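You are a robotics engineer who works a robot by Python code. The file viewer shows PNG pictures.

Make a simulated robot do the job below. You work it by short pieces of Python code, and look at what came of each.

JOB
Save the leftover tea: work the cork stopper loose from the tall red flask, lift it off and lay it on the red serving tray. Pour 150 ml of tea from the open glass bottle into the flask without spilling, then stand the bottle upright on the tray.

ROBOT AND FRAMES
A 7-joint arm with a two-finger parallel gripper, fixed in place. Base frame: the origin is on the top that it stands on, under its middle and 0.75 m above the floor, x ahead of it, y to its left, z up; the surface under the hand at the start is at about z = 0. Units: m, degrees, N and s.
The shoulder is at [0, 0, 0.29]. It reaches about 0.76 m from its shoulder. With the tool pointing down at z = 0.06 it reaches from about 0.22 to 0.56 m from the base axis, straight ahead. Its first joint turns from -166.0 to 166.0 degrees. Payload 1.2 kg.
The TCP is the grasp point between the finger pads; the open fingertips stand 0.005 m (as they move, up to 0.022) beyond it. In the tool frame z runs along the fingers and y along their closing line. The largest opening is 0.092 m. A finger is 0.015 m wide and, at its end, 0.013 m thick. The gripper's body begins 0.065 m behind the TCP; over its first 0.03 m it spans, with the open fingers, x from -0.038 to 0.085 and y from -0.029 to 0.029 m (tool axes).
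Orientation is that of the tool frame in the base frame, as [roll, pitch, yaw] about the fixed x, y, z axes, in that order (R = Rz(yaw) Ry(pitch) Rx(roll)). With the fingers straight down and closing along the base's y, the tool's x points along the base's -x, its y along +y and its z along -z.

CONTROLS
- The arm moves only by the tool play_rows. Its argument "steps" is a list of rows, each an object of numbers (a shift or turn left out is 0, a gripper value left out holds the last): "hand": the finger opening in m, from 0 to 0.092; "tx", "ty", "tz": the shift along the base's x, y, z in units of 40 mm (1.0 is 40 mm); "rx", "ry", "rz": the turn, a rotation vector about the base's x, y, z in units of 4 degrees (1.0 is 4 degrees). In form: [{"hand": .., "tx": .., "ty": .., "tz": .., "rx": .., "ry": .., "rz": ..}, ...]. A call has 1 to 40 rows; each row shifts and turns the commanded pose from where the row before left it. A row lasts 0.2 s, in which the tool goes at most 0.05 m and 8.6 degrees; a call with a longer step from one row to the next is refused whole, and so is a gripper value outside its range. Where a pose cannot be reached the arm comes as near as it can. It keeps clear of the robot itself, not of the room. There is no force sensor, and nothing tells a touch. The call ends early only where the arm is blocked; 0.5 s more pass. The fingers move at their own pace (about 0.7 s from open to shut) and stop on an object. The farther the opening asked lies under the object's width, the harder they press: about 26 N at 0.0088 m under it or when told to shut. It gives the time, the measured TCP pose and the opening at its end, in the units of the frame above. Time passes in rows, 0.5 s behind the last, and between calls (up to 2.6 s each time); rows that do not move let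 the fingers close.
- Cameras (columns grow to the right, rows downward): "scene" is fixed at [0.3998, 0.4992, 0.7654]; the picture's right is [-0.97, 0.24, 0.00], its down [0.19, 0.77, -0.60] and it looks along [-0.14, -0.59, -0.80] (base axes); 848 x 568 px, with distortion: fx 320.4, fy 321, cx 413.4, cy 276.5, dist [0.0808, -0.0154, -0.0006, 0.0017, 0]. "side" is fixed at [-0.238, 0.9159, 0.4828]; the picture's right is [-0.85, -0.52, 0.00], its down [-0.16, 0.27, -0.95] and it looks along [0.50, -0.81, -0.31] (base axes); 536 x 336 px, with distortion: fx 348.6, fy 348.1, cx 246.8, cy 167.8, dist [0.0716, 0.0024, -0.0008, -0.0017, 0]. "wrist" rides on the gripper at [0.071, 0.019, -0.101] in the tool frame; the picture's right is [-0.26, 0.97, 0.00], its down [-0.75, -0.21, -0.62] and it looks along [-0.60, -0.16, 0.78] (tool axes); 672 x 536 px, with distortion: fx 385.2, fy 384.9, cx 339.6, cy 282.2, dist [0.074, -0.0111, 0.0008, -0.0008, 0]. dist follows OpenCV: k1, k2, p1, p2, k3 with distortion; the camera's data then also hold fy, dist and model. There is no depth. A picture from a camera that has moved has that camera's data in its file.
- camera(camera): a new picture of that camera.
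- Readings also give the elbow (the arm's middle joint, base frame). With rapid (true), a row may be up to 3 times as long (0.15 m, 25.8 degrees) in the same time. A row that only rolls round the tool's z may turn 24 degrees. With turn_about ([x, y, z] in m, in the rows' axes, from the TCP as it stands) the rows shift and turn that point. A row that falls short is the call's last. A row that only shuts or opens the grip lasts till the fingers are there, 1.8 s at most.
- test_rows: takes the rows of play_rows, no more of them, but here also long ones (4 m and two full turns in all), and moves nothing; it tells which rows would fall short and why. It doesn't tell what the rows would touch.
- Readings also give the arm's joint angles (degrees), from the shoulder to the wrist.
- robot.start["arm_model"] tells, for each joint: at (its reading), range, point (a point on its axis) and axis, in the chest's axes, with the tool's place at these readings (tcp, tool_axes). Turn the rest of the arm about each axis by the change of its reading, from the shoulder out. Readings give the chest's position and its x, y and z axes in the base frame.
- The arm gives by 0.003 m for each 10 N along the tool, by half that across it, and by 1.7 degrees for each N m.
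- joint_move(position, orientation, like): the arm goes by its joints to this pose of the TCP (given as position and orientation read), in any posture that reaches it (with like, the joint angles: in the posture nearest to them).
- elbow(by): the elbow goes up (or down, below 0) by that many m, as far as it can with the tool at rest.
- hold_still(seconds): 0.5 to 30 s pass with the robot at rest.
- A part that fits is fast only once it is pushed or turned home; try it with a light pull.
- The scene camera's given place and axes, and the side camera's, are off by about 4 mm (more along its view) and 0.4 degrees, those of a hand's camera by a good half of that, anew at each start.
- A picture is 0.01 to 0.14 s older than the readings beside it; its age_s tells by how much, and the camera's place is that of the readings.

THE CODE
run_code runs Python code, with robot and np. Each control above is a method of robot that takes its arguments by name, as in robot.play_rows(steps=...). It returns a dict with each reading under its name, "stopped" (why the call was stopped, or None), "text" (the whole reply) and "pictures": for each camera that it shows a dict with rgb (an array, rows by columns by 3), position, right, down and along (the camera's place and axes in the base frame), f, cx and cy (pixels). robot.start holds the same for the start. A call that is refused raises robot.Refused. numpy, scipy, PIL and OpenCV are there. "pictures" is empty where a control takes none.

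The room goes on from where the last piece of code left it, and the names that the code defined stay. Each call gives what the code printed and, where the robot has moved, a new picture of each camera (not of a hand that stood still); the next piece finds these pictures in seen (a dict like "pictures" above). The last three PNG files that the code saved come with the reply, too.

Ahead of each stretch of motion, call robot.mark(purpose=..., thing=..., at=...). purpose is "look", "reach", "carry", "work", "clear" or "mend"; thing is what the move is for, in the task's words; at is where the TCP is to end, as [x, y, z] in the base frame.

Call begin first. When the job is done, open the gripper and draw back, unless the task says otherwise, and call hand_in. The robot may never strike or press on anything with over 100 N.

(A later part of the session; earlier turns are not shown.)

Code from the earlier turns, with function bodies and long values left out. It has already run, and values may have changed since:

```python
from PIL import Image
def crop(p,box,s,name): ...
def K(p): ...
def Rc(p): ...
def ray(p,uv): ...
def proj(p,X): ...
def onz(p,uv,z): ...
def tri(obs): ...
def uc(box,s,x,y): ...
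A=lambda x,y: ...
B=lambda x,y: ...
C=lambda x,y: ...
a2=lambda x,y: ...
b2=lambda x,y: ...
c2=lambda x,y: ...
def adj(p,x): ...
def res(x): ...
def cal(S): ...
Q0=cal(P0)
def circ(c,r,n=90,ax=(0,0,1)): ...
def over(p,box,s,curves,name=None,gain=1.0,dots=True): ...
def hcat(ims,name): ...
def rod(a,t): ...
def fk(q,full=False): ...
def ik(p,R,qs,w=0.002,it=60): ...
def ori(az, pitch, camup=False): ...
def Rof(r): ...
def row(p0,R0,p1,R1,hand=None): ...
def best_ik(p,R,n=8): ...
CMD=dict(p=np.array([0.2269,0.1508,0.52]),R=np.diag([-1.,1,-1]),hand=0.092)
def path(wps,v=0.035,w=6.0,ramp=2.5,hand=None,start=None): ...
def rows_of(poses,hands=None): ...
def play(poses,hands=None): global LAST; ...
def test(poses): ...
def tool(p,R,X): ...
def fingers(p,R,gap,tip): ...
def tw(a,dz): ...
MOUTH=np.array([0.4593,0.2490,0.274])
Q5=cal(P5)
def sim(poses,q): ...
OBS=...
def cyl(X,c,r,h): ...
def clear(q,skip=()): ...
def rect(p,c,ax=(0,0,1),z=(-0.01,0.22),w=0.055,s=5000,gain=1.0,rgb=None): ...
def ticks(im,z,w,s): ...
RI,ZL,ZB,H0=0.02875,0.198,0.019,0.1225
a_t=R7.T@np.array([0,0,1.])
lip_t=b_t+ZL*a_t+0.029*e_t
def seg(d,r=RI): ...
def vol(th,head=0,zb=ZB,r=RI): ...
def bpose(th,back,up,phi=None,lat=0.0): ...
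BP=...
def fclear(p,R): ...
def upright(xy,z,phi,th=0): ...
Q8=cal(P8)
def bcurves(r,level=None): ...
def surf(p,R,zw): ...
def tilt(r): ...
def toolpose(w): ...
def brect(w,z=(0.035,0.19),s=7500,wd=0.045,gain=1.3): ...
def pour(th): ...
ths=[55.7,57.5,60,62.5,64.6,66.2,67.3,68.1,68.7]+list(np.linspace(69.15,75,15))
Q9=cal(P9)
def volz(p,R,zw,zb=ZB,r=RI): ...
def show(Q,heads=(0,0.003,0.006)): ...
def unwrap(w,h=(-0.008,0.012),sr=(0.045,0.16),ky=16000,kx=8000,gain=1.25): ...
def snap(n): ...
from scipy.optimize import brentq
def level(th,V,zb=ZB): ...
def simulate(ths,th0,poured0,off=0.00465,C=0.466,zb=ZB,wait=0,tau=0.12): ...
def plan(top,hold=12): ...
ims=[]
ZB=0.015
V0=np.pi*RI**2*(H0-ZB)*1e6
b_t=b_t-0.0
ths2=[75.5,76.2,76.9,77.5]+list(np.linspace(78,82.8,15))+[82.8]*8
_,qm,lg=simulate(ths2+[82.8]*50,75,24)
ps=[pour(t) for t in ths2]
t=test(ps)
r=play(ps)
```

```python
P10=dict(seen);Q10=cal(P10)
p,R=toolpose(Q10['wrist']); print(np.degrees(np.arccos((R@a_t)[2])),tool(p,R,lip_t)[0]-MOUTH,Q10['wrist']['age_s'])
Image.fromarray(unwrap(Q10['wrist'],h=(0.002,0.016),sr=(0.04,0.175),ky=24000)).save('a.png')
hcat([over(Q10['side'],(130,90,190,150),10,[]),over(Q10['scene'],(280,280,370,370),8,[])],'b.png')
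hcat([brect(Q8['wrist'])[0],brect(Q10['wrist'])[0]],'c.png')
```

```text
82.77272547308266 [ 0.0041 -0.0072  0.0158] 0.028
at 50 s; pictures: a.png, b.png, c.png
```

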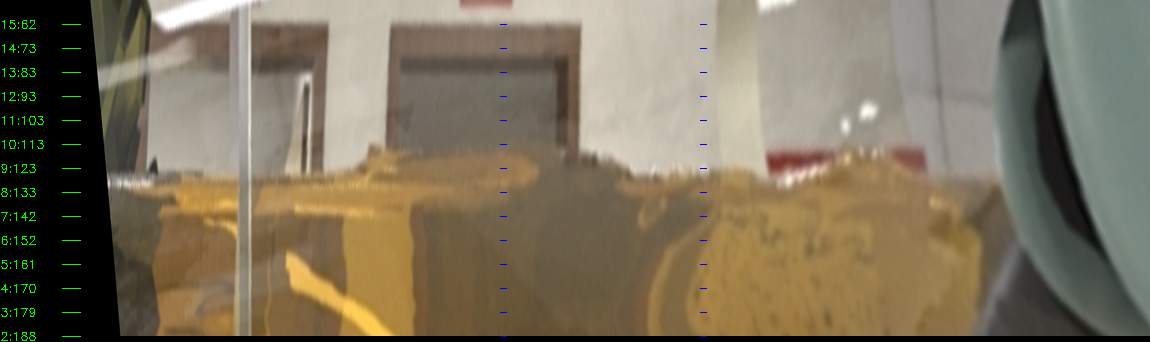

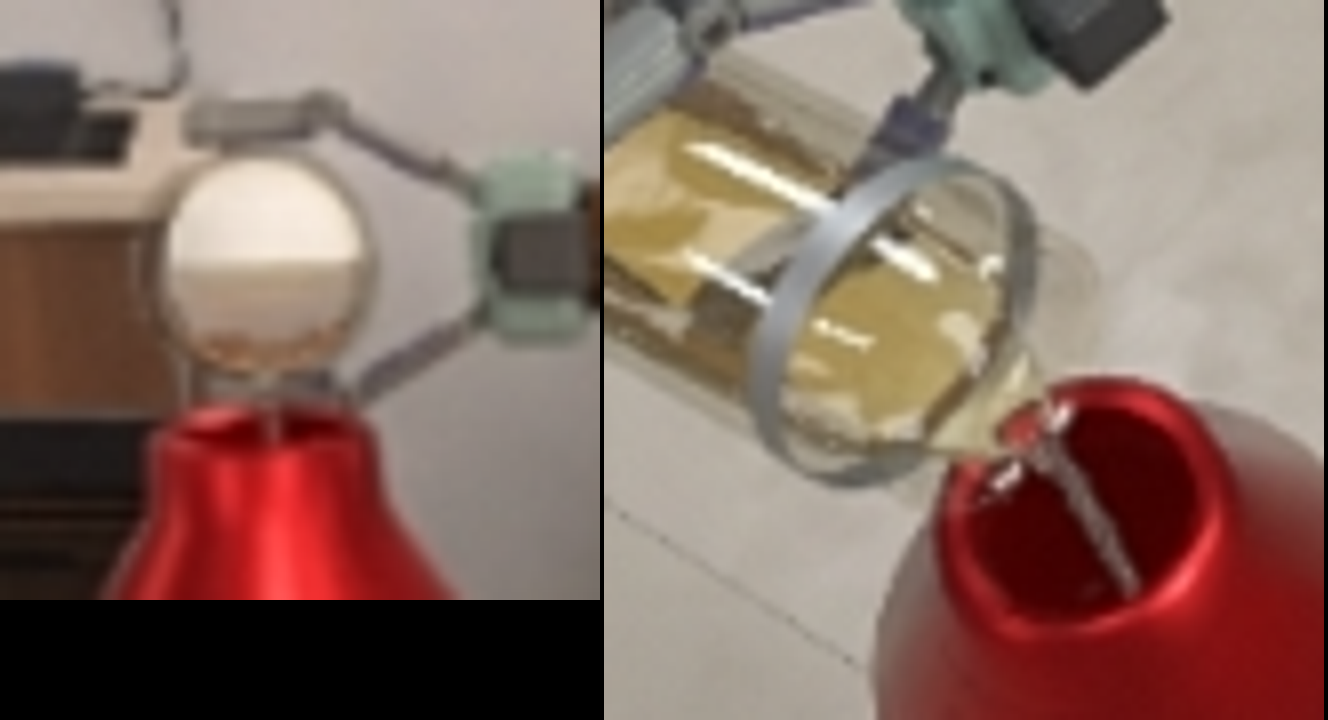

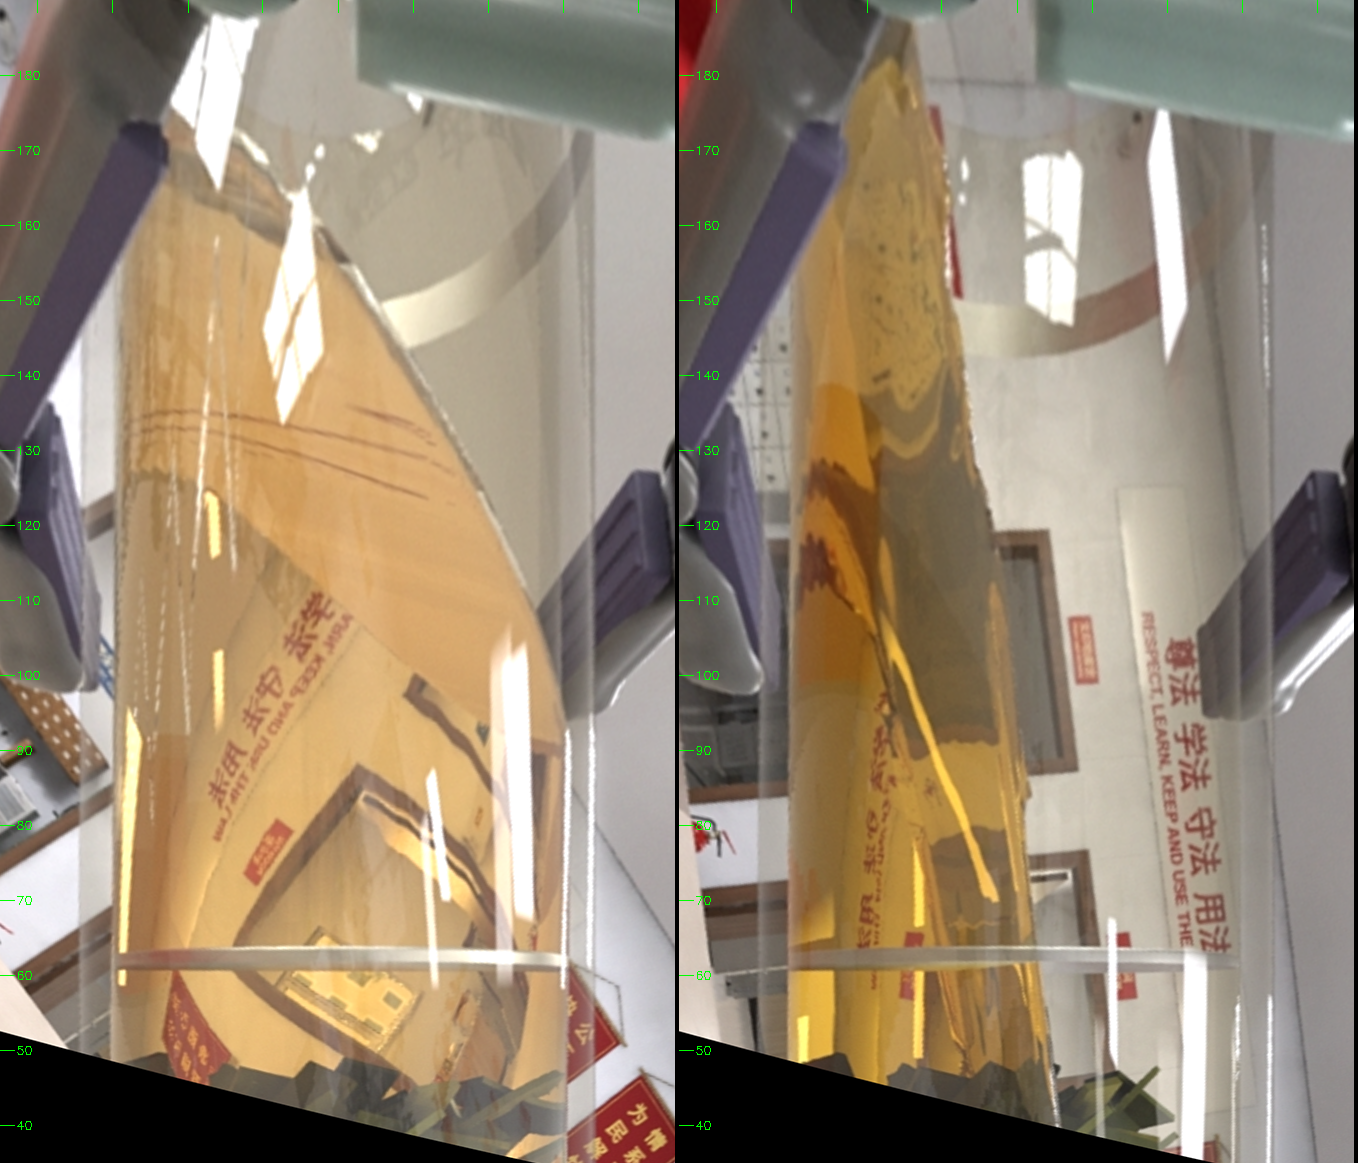

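```python
def pour2(th):
    return bpose(th,np.interp(th,[42,55,62,67,80],[.022,.013,.010,.009,.009]),np.interp(th,[42,55,62,66,69,74,80],[.056,.037,.028,.0235,.021,.018,.0155]))
ths3=[82.8]*4+[82.2,80.5,78,75,71.5,68,64,60,56,52,48.5,45.5,43.5,42.4,42]
ps=[pour2(t) for t in ths3]
print(min(min(fclear(*a)) for a in ps))
w11=snap('wrist')
r=play(ps); r11=r; print(tilt(r))
Image.fromarray(unwrap(w11,h=(0.002,0.016),sr=(0.04,0.175),ky=24000)).save('a.png')
```

```text
7.5
taken 0.038
rows 19 t 58.6 stopped None pos [0.5331, 0.1776, 0.2838] err mm [ 0.6 -0.6 -0.9] deg [-0.12 -0.09 -0.13] gap 0.0652 q [18.2, 43.6, 30.6, 105.1, -32.4, -29.5, -87.7]
42.14598367993158
at 59 s; pictures: scene, wrist, side, a.png
```

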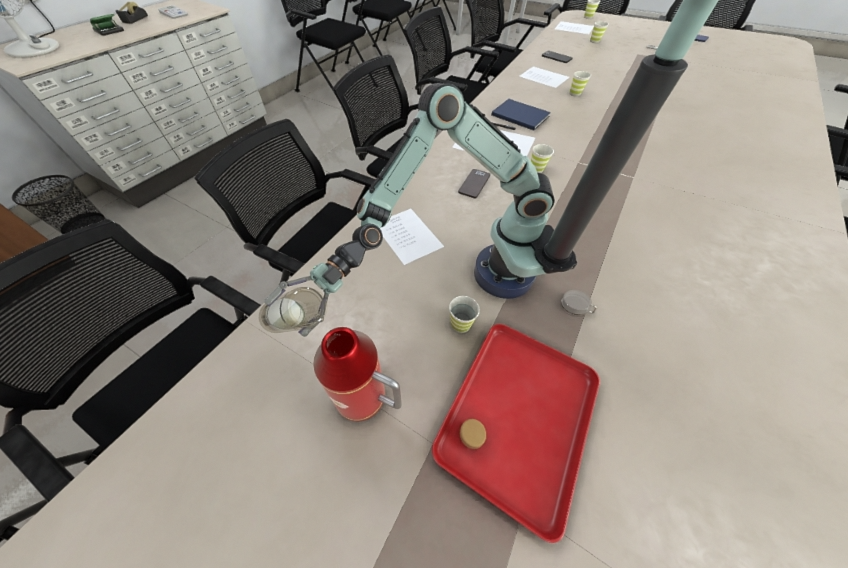

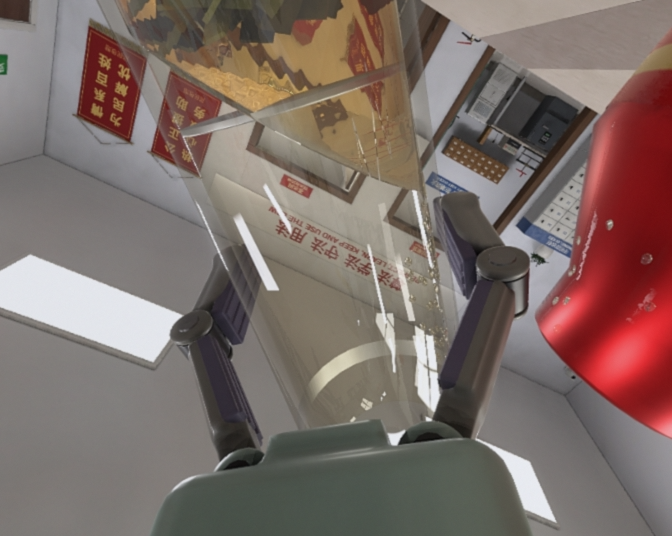

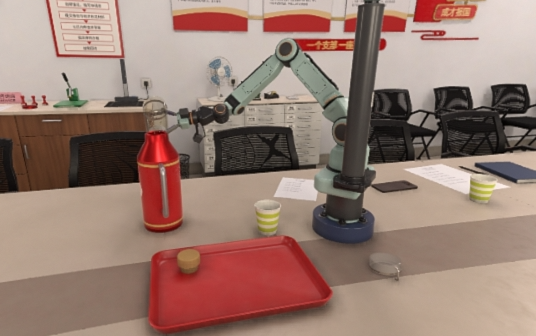

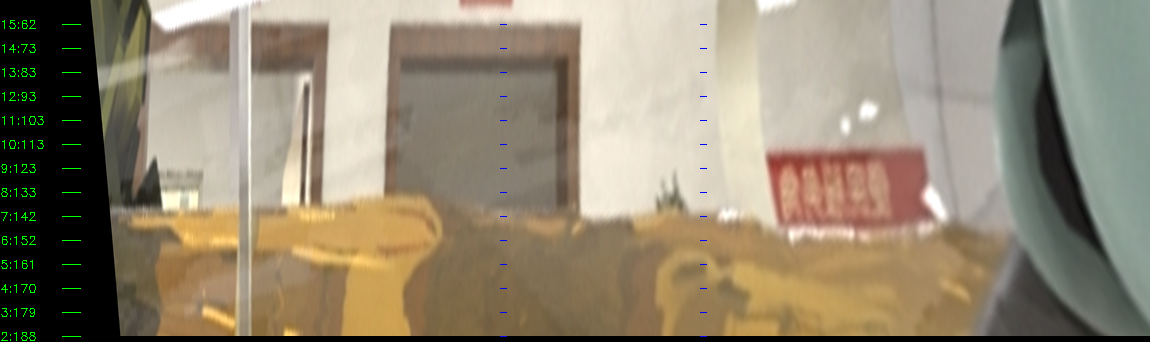

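```python
P11=dict(seen);Q11=cal(P11)
w=snap('wrist'); sc=snap('scene'); sd=snap('side')
p,R=toolpose(w); th=np.degrees(np.arccos((R@a_t)[2])); h=level(th,V0-150); print(th,h)
Image.fromarray(np.vstack([unwrap(x,h=(h-0.007,h+0.007),sr=(0.04,0.10),ky=24000,kx=15000) for x in (Q11['wrist'],w)])).save('a.png')
hcat([over(Q5['scene'],(280,290,420,440),4.5,[]),over(sc,(280,290,420,440),4.5,[])],'b.png')
hcat([over(w,(480,20,672,450),2.4,[]),over(sd,(120,120,200,245),8,[])],'c.png')
```

```text
taken 0.045
taken 0.051
taken 0.045
42.0380739018566 -0.07973982633687059
at 59 s; pictures: a.png, b.png, c.png
```

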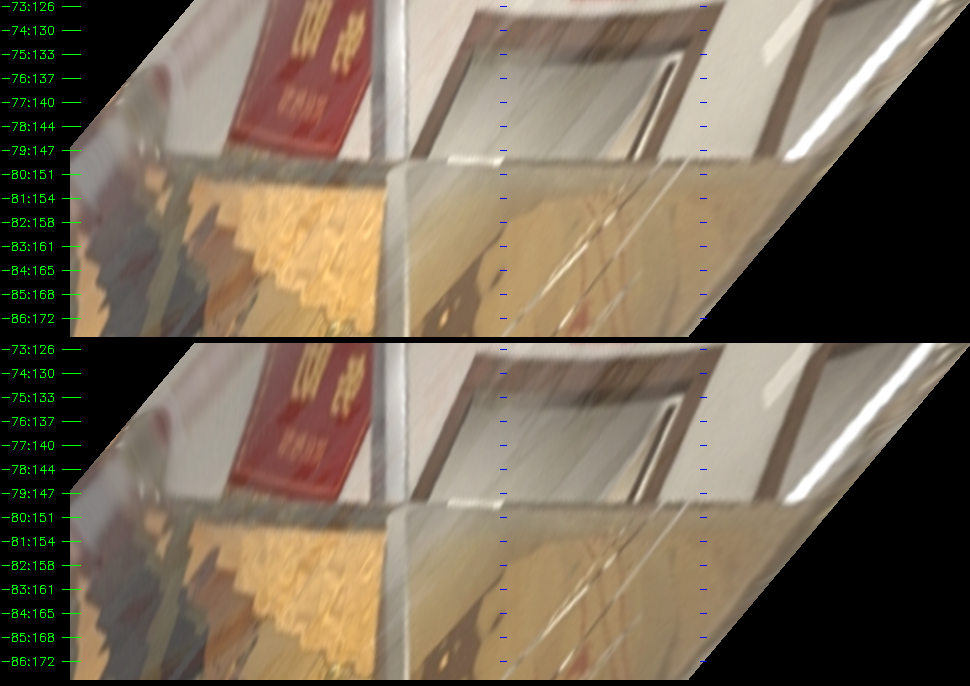

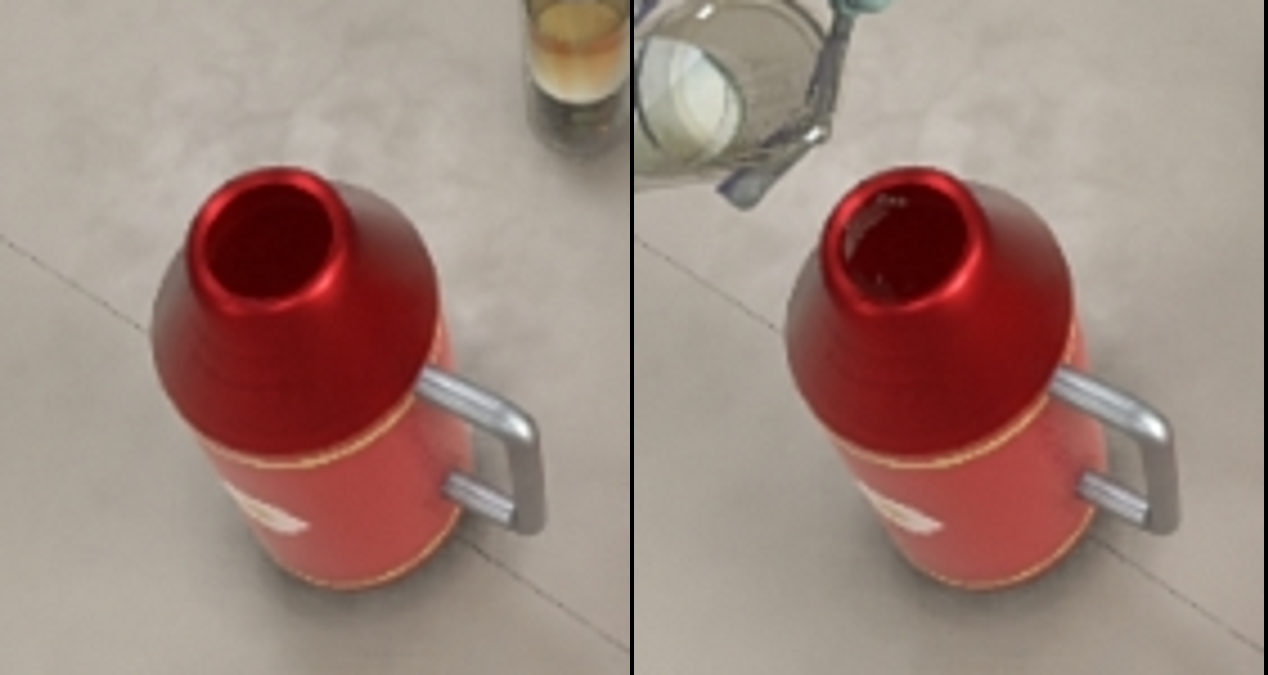

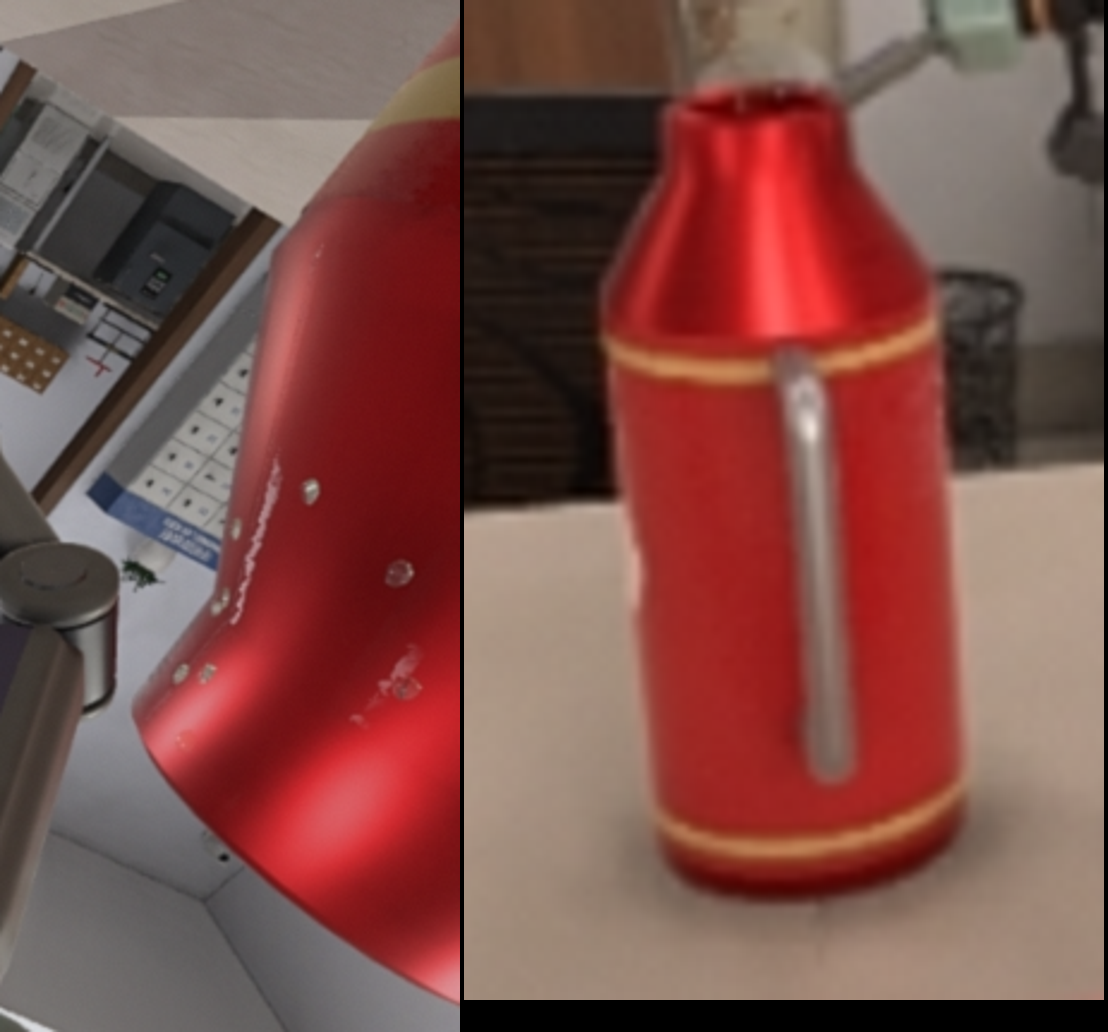

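```python
OBS.pop('bottle',None); OBS['cork']=(np.array([0.238,0.386]),0.027,0.046)
BT=np.array([0.175,0.455]); AZT=72
wps=[upright([0.47,0.132],0.295,52,14),upright([0.365,0.155],0.30,60,0),upright([0.275,0.27],0.285,64),upright([0.198,0.41],0.215,70),upright(BT,0.145,AZT)]
ps=path(wps,v=0.027,w=4.5,ramp=4)
ps=ps[:-3]; print(ps[-1][0])
ps+=[upright(BT,z,AZT) for z in (0.141,0.129,0.121,0.1165,0.114,0.113)]
S=sim(ps,r11['joint angles'])
for (p,R),(q,e) in zip(ps,S):
    X=tool(p,R,BP); print(p,round(np.degrees(np.arccos((R@a_t)[2])),1),np.round(q),round(e,4),[float(x) for x in fclear(p,R)],{k:round(1000*cyl(X,*o).min()) for k,o in OBS.items() if k!='flask'},clear(q,('flask',)))
print(len(ps),test(ps))
```

```text
[0.1808 0.4434 0.1687]
[0.5325 0.1777 0.2847] 41.8 [ 18.  44.  31. 105. -33. -29. -88.] 0.0 [30.0, 26.6] {'cup': 344, 'handle': 159, 'cork': 375} {'cup': 229, 'handle': 141, 'cork': 342, 'table': 206}
[0.5323 0.1737 0.2852] 40.5 [ 19.  44.  31. 105. -33. -29. -87.] 0.0 [33.3, 30.0] {'cup': 343, 'handle': 163, 'cork': 378} {'cup': 229, 'handle': 144, 'cork': 344, 'table': 206}
[0.5307 0.1653 0.2863] 37.5 [ 21.  43.  31. 105. -35. -26. -85.] 0.0 [40.2, 37.2] {'cup': 340, 'handle': 171, 'cork': 383} {'cup': 229, 'handle': 149, 'cork': 349, 'table': 207}
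[0.5258 0.1551 0.2879] 33.4 [ 23.  43.  31. 106. -37. -24. -82.] 0.0 [48.4, 41.0] {'cup': 334, 'handle': 179, 'cork': 386} {'cup': 229, 'handle': 155, 'cork': 353, 'table': 207}
[0.5179 0.1465 0.2894] 29.2 [ 26.  42.  31. 107. -40. -21. -80.] 0.0 [54.0, 42.0] {'cup': 324, 'handle': 184, 'cork': 384} {'cup': 229, 'handle': 159, 'cork': 355, 'table': 209}
[0.5074 0.1397 0.291 ] 25.0 [ 28.  41.  31. 109. -42. -19. -77.] 0.0 [57.1, 42.8] {'cup': 311, 'handle': 185, 'cork': 377} {'cup': 229, 'handle': 159, 'cork': 355, 'table': 211}
[0.4947 0.1351 0.2925] 20.9 [ 30.  40.  32. 111. -45. -17. -75.] 0.0 [53.4, 44.5] {'cup': 293, 'handle': 183, 'cork': 365} {'cup': 229, 'handle': 158, 'cork': 354, 'table': 213}
[0.4803 0.1325 0.294 ] 16.7 [ 33.  39.  32. 113. -47. -15. -72.] 0.0 [47.6, 47.8] {'cup': 275, 'handle': 177, 'cork': 350} {'cup': 227, 'handle': 155, 'cork': 350, 'table': 216}
[0.4644 0.1322 0.2955] 12.7 [ 34.  38.  32. 116. -49. -13. -70.] 0.0 [41.0, 52.9] {'cup': 255, 'handle': 168, 'cork': 333} {'cup': 217, 'handle': 151, 'cork': 344, 'table': 219}
[0.4437 0.1348 0.2969] 8.7 [ 36.  36.  33. 119. -51. -11. -68.] 0.0 [33.4, 59.7] {'cup': 231, 'handle': 154, 'cork': 313} {'cup': 206, 'handle': 147, 'cork': 336, 'table': 222}
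[0.4191 0.1394 0.2983] 4.9 [ 38.  34.  34. 123. -54. -10. -67.] 0.0 [29.8, 71.6] {'cup': 205, 'handle': 138, 'cork': 291} {'cup': 190, 'handle': 145, 'cork': 327, 'table': 226}
[0.3938 0.1455 0.2994] 1.8 [ 40.  32.  34. 128. -56.  -9. -66.] 0.0 [33.4, 85.8] {'cup': 181, 'handle': 125, 'cork': 271} {'cup': 177, 'handle': 146, 'cork': 318, 'table': 229}
[0.369  0.1534 0.3   ] 0.1 [ 41.  30.  35. 133. -58.  -9. -67.] 0.0 [42.2, 86.7] {'cup': 161, 'handle': 114, 'cork': 252} {'cup': 166, 'handle': 150, 'cork': 310, 'table': 230}
[0.3468 0.1666 0.2994] 0.0 [ 41.  29.  36. 138. -59. -11. -70.] 0.0 [50.0, 85.8] {'cup': 146, 'handle': 104, 'cork': 234} {'cup': 156, 'handle': 149, 'cork': 298, 'table': 230}
[0.329  0.1854 0.2976] 0.0 [ 39.  28.  37. 141. -58. -15. -71.] 0.0 [55.4, 82.8] {'cup': 136, 'handle': 92, 'cork': 214} {'cup': 148, 'handle': 145, 'cork': 284, 'table': 228}
[0.3138 0.2064 0.2951] 0.0 [ 36.  28.  39. 144. -57. -20. -72.] 0.0 [61.8, 82.6] {'cup': 131, 'handle': 79, 'cork': 194} {'cup': 143, 'handle': 136, 'cork': 271, 'table': 225}
[0.3001 0.2284 0.2921] 0.0 [ 32.  28.  41. 146. -55. -26. -72.] 0.0 [70.5, 86.6] {'cup': 129, 'handle': 70, 'cork': 175} {'cup': 139, 'handle': 120, 'cork': 258, 'table': 222}
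[0.287  0.2505 0.2886] 0.0 [ 36.  34.  55. 147. -43. -32. -71.] 0.0006 [82.1, 93.2] {'cup': 130, 'handle': 66, 'cork': 157} {'cup': 136, 'handle': 105, 'cork': 247, 'table': 219}
[0.2735 0.2724 0.2845] 0.0 [ 41.  55.  81. 147. -12. -38. -67.] 0.002 [96.8, 103.1] {'cup': 133, 'handle': 68, 'cork': 141} {'cup': 134, 'handle': 93, 'cork': 237, 'table': 215}
[0.2601 0.294  0.2788] 0.0 [ 35.  61.  84. 147.  -3. -43. -65.] 0.0016 [113.6, 114.7] {'cup': 139, 'handle': 75, 'cork': 127} {'cup': 130, 'handle': 85, 'cork': 228, 'table': 209}
[0.2477 0.3155 0.2712] 0.0 [ 28.  62.  82. 147.  -2. -49. -64.] 0.0 [131.0, 128.0] {'cup': 146, 'handle': 86, 'cork': 115} {'cup': 126, 'handle': 83, 'cork': 214, 'table': 201}
[0.236  0.3369 0.262 ] 0.0 [ 21.  64.  79. 145.  -1. -53. -64.] 0.0 [149.0, 141.6] {'cup': 156, 'handle': 100, 'cork': 105} {'cup': 118, 'handle': 86, 'cork': 198, 'table': 192}
[0.2249 0.3578 0.2513] 0.0 [ 14.  66.  77. 143.  -1. -56. -66.] 0.0 [167.3, 154.3] {'cup': 168, 'handle': 115, 'cork': 94} {'cup': 112, 'handle': 95, 'cork': 179, 'table': 182}
[0.2144 0.3782 0.2391] 0.0 [  9.  70.  75. 141.  -2. -59. -70.] 0.0 [185.8, 168.7] {'cup': 182, 'handle': 132, 'cork': 82} {'cup': 108, 'handle': 107, 'cork': 161, 'table': 169}
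code35:10: RuntimeWarning: invalid value encountered in arccos
  X=tool(p,R,BP); print(p,round(np.degrees(np.arccos((R@a_t)[2])),1),np.round(q),round(e,4),[float(x) for x in fclear(p,R)],{k:round(1000*cyl(X,*o).min()) for k,o in OBS.items() if k!='flask'},clear(q,('flask',)))
[0.2043 0.3978 0.2252] nan [  4.  75.  73. 138.  -5. -61. -76.] 0.0 [203.9, 183.6] {'cup': 197, 'handle': 149, 'cork': 68} {'cup': 108, 'handle': 117, 'cork': 140, 'table': 155}
[0.1949 0.4159 0.2091] 0.0 [ -1.  80.  71. 135. -11. -62. -84.] 0.0 [221.3, 199.2] {'cup': 212, 'handle': 166, 'cork': 52} {'cup': 111, 'handle': 131, 'cork': 120, 'table': 139}
[0.187  0.4311 0.1896] 0.0 [ -5.  85.  67. 131. -21. -62. -95.] 0.0 [236.2, 213.5] {'cup': 226, 'handle': 180, 'cork': 34} {'cup': 101, 'handle': 144, 'cork': 99, 'table': 120}
[0.1808 0.4434 0.1687] 0.0 [  -8.   89.   63.  128.  -30.  -61. -103.] 0.0 [248.2, 225.4] {'cup': 239, 'handle': 192, 'cork': 24} {'cup': 79, 'handle': 155, 'cork': 81, 'table': 99}
[0.175 0.455 0.141] 0.0 [ -12.   92.   58.  123.  -39.  -59. -110.] 0.0 [258.8, 236.5] {'cup': 250, 'handle': 203, 'cork': 33} {'cup': 57, 'handle': 166, 'cork': 63, 'table': 71}
[0.175 0.455 0.129] 0.0 [ -13.   94.   56.  122.  -42.  -58. -113.] 0.0 [258.8, 236.5] {'cup': 250, 'handle': 203, 'cork': 33} {'cup': 45, 'handle': 166, 'cork': 59, 'table': 59}
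[0.175 0.455 0.121] 0.0 [ -13.   95.   55.  121.  -45.  -57. -115.] 0.0 [258.8, 236.5] {'cup': 250, 'handle': 203, 'cork': 33} {'cup': 37, 'handle': 166, 'cork': 55, 'table': 51}
[0.175  0.455  0.1165] 0.0 [ -13.   96.   54.  120.  -46.  -57. -116.] 0.0 [258.8, 236.5] {'cup': 250, 'handle': 203, 'cork': 33} {'cup': 33, 'handle': 166, 'cork': 52, 'table': 47}
[0.175 0.455 0.114] 0.0 [ -13.   96.   54.  120.  -46.  -56. -116.] 0.0 [258.8, 236.5] {'cup': 250, 'handle': 203, 'cork': 33} {'cup': 31, 'handle': 166, 'cork': 50, 'table': 44}
[0.175 0.455 0.113] 0.0 [ -14.   96.   54.  120.  -46.  -56. -116.] 0.0 [258.8, 236.5] {'cup': 250, 'handle': 203, 'cork': 33} {'cup': 30, 'handle': 166, 'cork': 49, 'table': 43}
34 would fall short: row 19 (row 19: joint 4 at its end (1 is at the shoulder); short by 0.026 m and 1.0 degrees; another posture of the arm reaches the last pose)
at 59 s; pictures: scene, wrist, side
```

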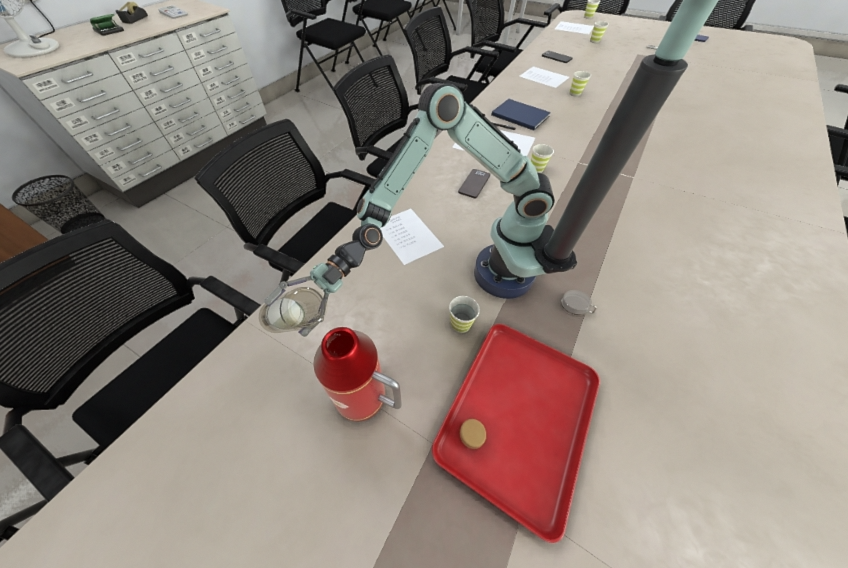

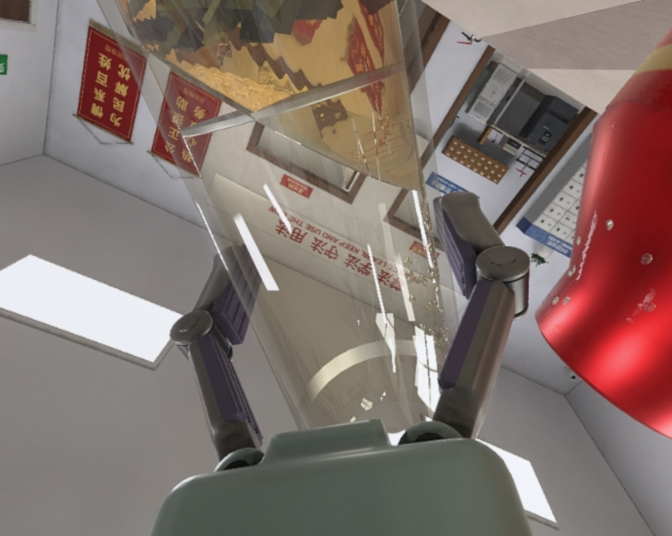

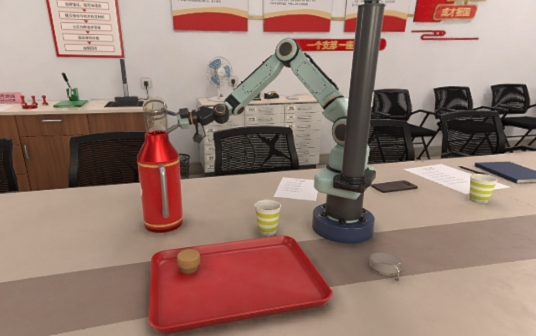

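```python
BT=np.array([0.172,0.458]); AZT=69
wps=[upright([0.535,0.16],0.355,42,20),upright([0.49,0.195],0.422,40,2),upright([0.375,0.335],0.42,46),upright([0.245,0.44],0.32,60),upright([0.18,0.457],0.21,68),upright(BT,0.145,AZT)]
ps=path(wps,v=0.031,w=4.5,ramp=4)
while ps[-1][0][2]<0.158: ps=ps[:-1]
print(ps[-1][0])
ps+=[upright(BT,z,AZT) for z in (0.146,0.131,0.122,0.117,0.1143,0.113)]
S=sim(ps,r11['joint angles'])
for (p,R),(q,e) in zip(ps,S):
    X=tool(p,R,BP); print(p,round(np.degrees(np.arccos(min(1,(R@a_t)[2]))),1),np.round(q),round(e,4),[float(x) for x in fclear(p,R)],{k:round(1000*cyl(X,*o).min()) for k,o in OBS.items() if k!='flask'},clear(q))
print(len(ps),test(ps))
```

```text
[0.1743 0.4577 0.1768]
[0.5325 0.1778 0.2852] 41.8 [ 18.  44.  31. 105. -32. -29. -87.] 0.0 [30.3, 26.7] {'cup': 344, 'handle': 160, 'cork': 375} {'cup': 229, 'flask': -6, 'handle': 141, 'cork': 342, 'table': 207}
[0.533  0.1748 0.2892] 40.5 [ 19.  43.  31. 105. -32. -29. -86.] 0.0 [35.8, 29.9] {'cup': 345, 'handle': 165, 'cork': 380} {'cup': 229, 'flask': -4, 'handle': 144, 'cork': 346, 'table': 210}
[0.5338 0.1694 0.2983] 37.4 [ 20.  42.  32. 105. -32. -27. -81.] 0.0 [46.4, 34.6] {'cup': 348, 'handle': 178, 'cork': 390} {'cup': 229, 'flask': 0, 'handle': 151, 'cork': 355, 'table': 219}
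[0.5345 0.1643 0.3114] 33.2 [ 21.  40.  33. 104. -31. -24. -75.] 0.0 [58.9, 43.6] {'cup': 350, 'handle': 192, 'cork': 399} {'cup': 229, 'flask': 10, 'handle': 161, 'cork': 366, 'table': 231}
[0.5348 0.1614 0.3256] 28.8 [ 23.  38.  34. 104. -29. -22. -69.] 0.0 [68.4, 53.8] {'cup': 350, 'handle': 202, 'cork': 404} {'cup': 229, 'flask': 18, 'handle': 171, 'cork': 377, 'table': 245}
[0.535  0.1602 0.3403] 24.3 [ 24.  36.  35. 103. -28. -20. -62.] 0.0 [74.8, 63.4] {'cup': 350, 'handle': 208, 'cork': 403} {'cup': 229, 'flask': 34, 'handle': 179, 'cork': 388, 'table': 246}
[0.535  0.16   0.3553] 19.9 [ 25.  34.  37. 102. -27. -17. -56.] 0.0 [73.1, 75.0] {'cup': 350, 'handle': 210, 'cork': 402} {'cup': 229, 'flask': 52, 'handle': 189, 'cork': 401, 'table': 246}
[0.5316 0.1624 0.3716] 15.5 [ 25.  32.  38. 101. -26. -15. -49.] 0.0 [69.5, 87.0] {'cup': 349, 'handle': 204, 'cork': 399} {'cup': 229, 'flask': 72, 'handle': 199, 'cork': 403, 'table': 246}
[0.524  0.168  0.3887] 11.0 [ 26.  29.  40. 101. -25. -13. -42.] 0.0 [62.1, 100.7] {'cup': 347, 'handle': 192, 'cork': 393} {'cup': 229, 'flask': 90, 'handle': 208, 'cork': 403, 'table': 246}
[0.5128 0.1764 0.4059] 6.6 [ 27.  25.  42. 102. -23. -12. -35.] 0.0 [45.4, 116.9] {'cup': 345, 'handle': 178, 'cork': 386} {'cup': 229, 'flask': 94, 'handle': 213, 'cork': 401, 'table': 246}
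[0.4948 0.1909 0.4211] 2.4 [ 27.  21.  44. 105. -22. -12. -27.] 0.0 [37.3, 125.3] {'cup': 339, 'handle': 161, 'cork': 375} {'cup': 229, 'flask': 101, 'handle': 207, 'cork': 396, 'table': 246}
[0.4733 0.2127 0.4219] 1.4 [ 26.  18.  46. 108. -19. -15. -23.] 0.0 [36.3, 125.4] {'cup': 328, 'handle': 138, 'cork': 353} {'cup': 229, 'flask': 102, 'handle': 193, 'cork': 378, 'table': 246}
[0.4542 0.2368 0.4217] 0.8 [ 24.  16.  47. 111. -16. -17. -21.] 0.0 [36.4, 125.3] {'cup': 320, 'handle': 118, 'cork': 334} {'cup': 229, 'flask': 102, 'handle': 181, 'cork': 362, 'table': 246}
[0.4357 0.2613 0.4215] 0.5 [ 21.  14.  49. 113. -13. -19. -18.] 0.0 [36.6, 123.3] {'cup': 314, 'handle': 105, 'cork': 317} {'cup': 229, 'flask': 100, 'handle': 172, 'cork': 347, 'table': 246}
[0.4171 0.2858 0.4211] 0.2 [ 18.  13.  51. 114.  -9. -20. -15.] 0.0 [36.3, 122.1] {'cup': 311, 'handle': 100, 'cork': 301} {'cup': 229, 'flask': 99, 'handle': 168, 'cork': 335, 'table': 246}
[0.3979 0.3098 0.4207] 0.1 [ 14.  12.  53. 115.  -5. -21. -13.] 0.0 [44.4, 126.4] {'cup': 310, 'handle': 100, 'cork': 288} {'cup': 229, 'flask': 102, 'handle': 167, 'cork': 324, 'table': 246}
[0.3774 0.3326 0.4201] 0.0 [ 11.  12.  55. 115.  -0. -22. -10.] 0.0 [66.2, 136.3] {'cup': 309, 'handle': 99, 'cork': 278} {'cup': 229, 'flask': 111, 'handle': 165, 'cork': 316, 'table': 246}
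[0.3557 0.3539 0.416 ] 0.0 [  7.  13.  57. 116.   4. -24.  -8.] 0.0 [91.0, 148.6] {'cup': 307, 'handle': 95, 'cork': 266} {'cup': 229, 'flask': 122, 'handle': 161, 'cork': 307, 'table': 246}
[0.3349 0.3738 0.4055] 0.0 [  3.  14.  58. 117.   8. -26.  -8.] 0.0 [115.6, 159.3] {'cup': 303, 'handle': 90, 'cork': 251} {'cup': 229, 'flask': 132, 'handle': 155, 'cork': 293, 'table': 246}
[0.3148 0.3921 0.3911] 0.0 [ -1.  17.  59. 119.  11. -30.  -8.] 0.0 [133.0, 166.2] {'cup': 297, 'handle': 91, 'cork': 235} {'cup': 229, 'flask': 138, 'handle': 150, 'cork': 278, 'table': 246}
[0.2954 0.4085 0.3739] 0.0 [ -6.  21.  60. 120.  15. -33.  -8.] 0.0 [148.6, 174.6] {'cup': 291, 'handle': 98, 'cork': 217} {'cup': 229, 'flask': 141, 'handle': 148, 'cork': 261, 'table': 246}
[0.2763 0.4229 0.3547] 0.0 [-10.  25.  60. 121.  17. -38.  -9.] 0.0 [166.3, 185.3] {'cup': 285, 'handle': 111, 'cork': 198} {'cup': 229, 'flask': 148, 'handle': 148, 'cork': 242, 'table': 246}
[0.2571 0.4346 0.3337] 0.0 [-14.  29.  59. 123.  19. -42.  -9.] 0.0 [184.6, 197.9] {'cup': 278, 'handle': 128, 'cork': 177} {'cup': 223, 'flask': 158, 'handle': 151, 'cork': 221, 'table': 246}
[0.2376 0.4425 0.3114] 0.0 [-18.  33.  58. 124.  21. -47. -10.] 0.0 [202.9, 205.7] {'cup': 271, 'handle': 147, 'cork': 154} {'cup': 207, 'flask': 170, 'handle': 148, 'cork': 199, 'table': 242}
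[0.2189 0.4481 0.2877] 0.0 [-21.  37.  57. 126.  21. -52. -12.] 0.0 [220.8, 212.6] {'cup': 263, 'handle': 165, 'cork': 131} {'cup': 191, 'flask': 184, 'handle': 148, 'cork': 177, 'table': 218}
[0.202  0.4524 0.2624] 0.0 [-24.  42.  55. 127.  19. -58. -16.] 0.0 [236.7, 220.9] {'cup': 258, 'handle': 180, 'cork': 107} {'cup': 175, 'flask': 200, 'handle': 152, 'cork': 154, 'table': 193}
[0.188  0.4556 0.2353] 0.0 [-27.  47.  52. 128.  14. -63. -22.] 0.0 [249.7, 229.0] {'cup': 254, 'handle': 193, 'cork': 82} {'cup': 161, 'flask': 212, 'handle': 158, 'cork': 131, 'table': 166}
[0.1792 0.4571 0.2059] 0.0 [-30.  51.  46. 127.   3. -68. -31.] 0.0 [257.6, 234.9] {'cup': 253, 'handle': 201, 'cork': 58} {'cup': 148, 'flask': 216, 'handle': 165, 'cork': 108, 'table': 136}
[0.1743 0.4577 0.1768] 0.0 [-37.  54.  34. 126. -13. -71. -41.] 0.0 [261.9, 239.2] {'cup': 253, 'handle': 206, 'cork': 40} {'cup': 133, 'flask': 207, 'handle': 169, 'cork': 87, 'table': 107}
[0.172 0.458 0.146] 0.0 [-47.  57.  19. 124. -31. -75. -47.] 0.0 [263.1, 241.2] {'cup': 253, 'handle': 207, 'cork': 37} {'cup': 112, 'flask': 208, 'handle': 171, 'cork': 70, 'table': 76}
[0.172 0.458 0.131] 0.0 [-52.  59.  12. 122. -37. -76. -48.] 0.0 [263.1, 241.2] {'cup': 253, 'handle': 207, 'cork': 37} {'cup': 102, 'flask': 211, 'handle': 171, 'cork': 65, 'table': 61}
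[0.172 0.458 0.122] 0.0 [-55.  61.   9. 121. -40. -77. -48.] 0.0 [263.1, 241.2] {'cup': 253, 'handle': 207, 'cork': 37} {'cup': 96, 'flask': 213, 'handle': 171, 'cork': 60, 'table': 52}
[0.172 0.458 0.117] 0.0 [-56.  62.   7. 120. -41. -78. -48.] 0.0 [263.1, 241.2] {'cup': 253, 'handle': 207, 'cork': 37} {'cup': 93, 'flask': 214, 'handle': 171, 'cork': 56, 'table': 47}
[0.172  0.458  0.1143] 0.0 [-57.  62.   6. 120. -42. -78. -48.] 0.0 [263.1, 241.2] {'cup': 253, 'handle': 207, 'cork': 37} {'cup': 92, 'flask': 215, 'handle': 171, 'cork': 54, 'table': 45}
[0.172 0.458 0.113] 0.0 [-58.  62.   6. 120. -42. -78. -48.] 0.0 [263.1, 241.2] {'cup': 253, 'handle': 207, 'cork': 37} {'cup': 91, 'flask': 216, 'handle': 171, 'cork': 53, 'table': 43}
35 every row is in reach
at 59 s; pictures: scene, wrist, side
```

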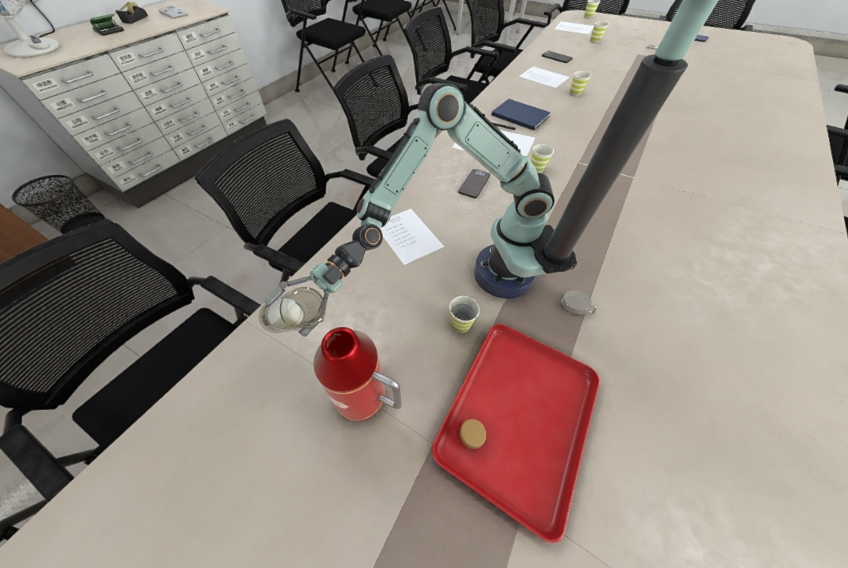

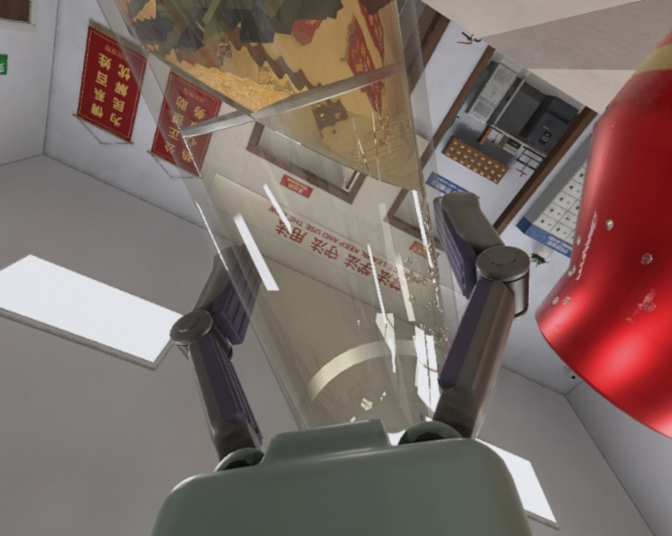

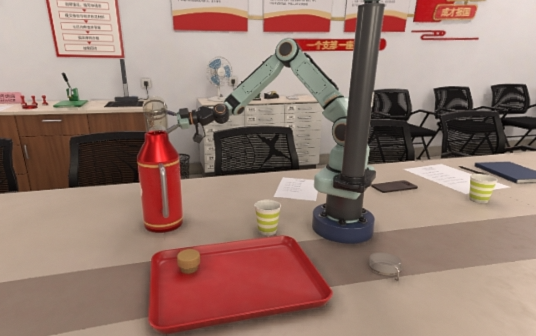

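```python
ps[-2]=upright(BT,0.1148,AZT); ps[-1]=upright(BT,0.1137,AZT)
robot.mark(purpose='carry',thing='open glass bottle',at=ps[-1][0].tolist())
r=play(ps); r12=r; print(tilt(r))
```

```text
rows 35 t 65.7 stopped None pos [0.1718, 0.4575, 0.1147] err mm [-0.2 -0.5  1. ] deg [ 0.15 -0.17  0.1 ] gap 0.0652 q [-58.8, 61.1, 5.0, 120.2, -37.4, -78.8, -42.5]
0.22409541487620657
at 66 s; pictures: scene, wrist, side
```

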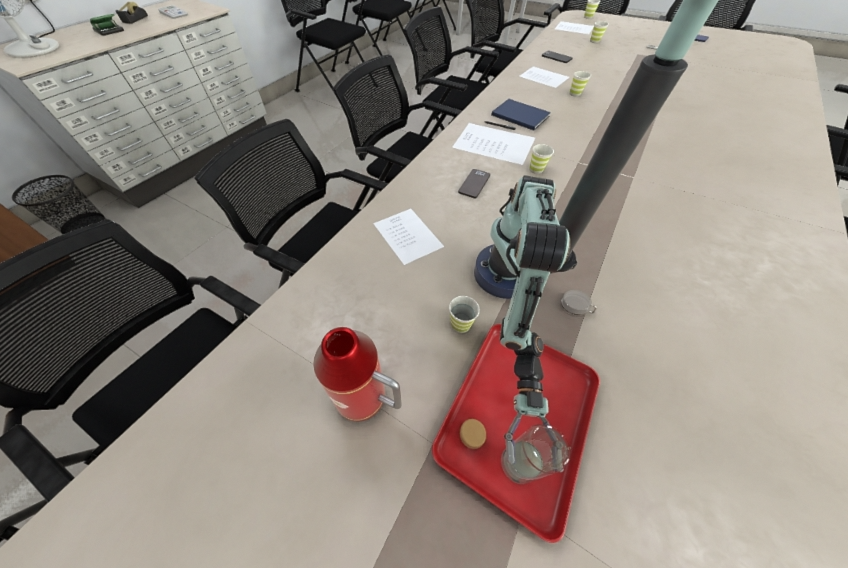

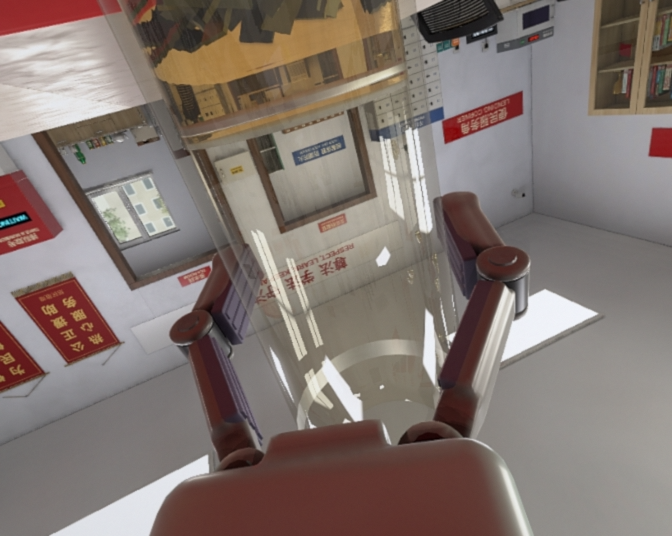

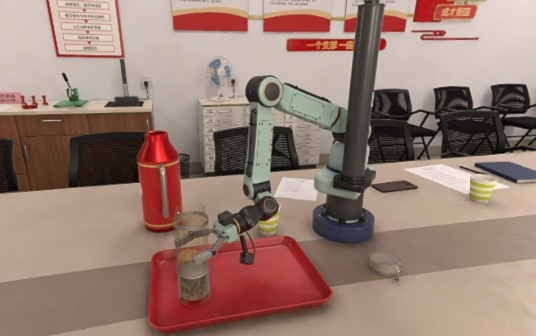

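```python
P12=dict(seen);Q12=cal(P12)
p,R=toolpose(Q12['wrist']); print(p,tool(p,R,b_t))
hcat([brect(Q['wrist'],z=(0.045,0.08),s=9000,wd=0.038)[0] for Q in (Q11,Q12)],'a.png')
hcat([over(Q12['side'],(160,200,280,320),7,[]),over(Q12['scene'],(480,400,590,510),6,[])],'b.png')
pe,Re=CMD['p'].copy(),CMD['R'].copy()
ht=np.array([np.cos(np.radians(AZT)),np.sin(np.radians(AZT)),0])
pe2=pe-[0,0,0.0007]
back=path([(pe2-ht*0.045+[0,0,0.018],Re),(pe2-ht*0.085+[0,0,0.085],ori(AZT,20)),(pe2-ht*0.115+[0,0,0.19],ori(AZT-2,38))],v=0.028,w=5,ramp=3,start=(pe2,Re))
OBS['bottle']=(BT,0.034,0.203)
for (p,R),(q,e) in zip(back,sim(back,r12['joint angles'])): print(p,np.round(q),round(e,4),clear(q))
print(test(back))
```

```text
[0.1718 0.4562 0.115 ] [[0.1713 0.4553 0.0041]]
[0.1714 0.4564 0.1133] [-60.  61.   4. 120. -38. -79. -42.] 0.0 {'cup': 93, 'flask': 221, 'handle': 171, 'cork': 54, 'bottle': 12, 'table': 44}
[0.1668 0.4444 0.1164] [-66.  60.  -5. 123. -43. -82. -40.] 0.0 {'cup': 88, 'flask': 224, 'handle': 169, 'cork': 61, 'bottle': 13, 'table': 47}
[0.1587 0.4233 0.1259] [-80.  59. -20. 130. -47. -87. -30.] 0.0 {'cup': 82, 'flask': 221, 'handle': 168, 'cork': 71, 'bottle': 21, 'table': 56}
[0.1516 0.4049 0.1431] [-88.  56. -29. 136. -45. -87. -21.] 0.0 {'cup': 89, 'flask': 220, 'handle': 169, 'cork': 88, 'bottle': 34, 'table': 75}
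[0.1467 0.392  0.1656] [-85.  48. -27. 142. -49. -80. -30.] 0.0 {'cup': 85, 'flask': 220, 'handle': 171, 'cork': 111, 'bottle': 45, 'table': 105}
[0.1428 0.3818 0.1896] [-103.   40.  -42.  145.  -23.  -69.    2.] 0.0 {'cup': 98, 'flask': 220, 'handle': 173, 'cork': 136, 'bottle': 53, 'table': 138}
[0.1393 0.3728 0.2141] [-104.   27.  -41.  147.  -17.  -56.    1.] 0.0004 {'cup': 122, 'flask': 220, 'handle': 175, 'cork': 161, 'bottle': 63, 'table': 171}
[0.1362 0.3646 0.239 ] [-109.   16.  -44.  147.  -10.  -42.    2.] 0.0 {'cup': 146, 'flask': 221, 'handle': 179, 'cork': 187, 'bottle': 80, 'table': 205}
[0.1335 0.3577 0.2643] [-115.    4.  -45.  145.   -0.  -27.    3.] 0.0 {'cup': 174, 'flask': 223, 'handle': 185, 'cork': 213, 'bottle': 97, 'table': 241}
[0.1316 0.3528 0.2883] [-119.   -5.  -44.  141.    8.  -12.    3.] 0.0 {'cup': 204, 'flask': 226, 'handle': 194, 'cork': 238, 'bottle': 116, 'table': 246}
[0.1309 0.3509 0.3013] [-119.   -8.  -42.  138.   12.   -5.    3.] 0.0 {'cup': 221, 'flask': 227, 'handle': 199, 'cork': 251, 'bottle': 126, 'table': 246}
[0.1308 0.3506 0.303 ] [-119.   -8.  -42.  138.   12.   -4.    3.] 0.0 {'cup': 224, 'flask': 227, 'handle': 200, 'cork': 253, 'bottle': 127, 'table': 246}
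would fall short: row 7 (row 7: joint 4 at its end (1 is at the shoulder); short by 0.006 m and 1.0 degrees; another posture of the arm reaches the last pose)
at 66 s; pictures: scene, wrist, side, a.png, b.png
```

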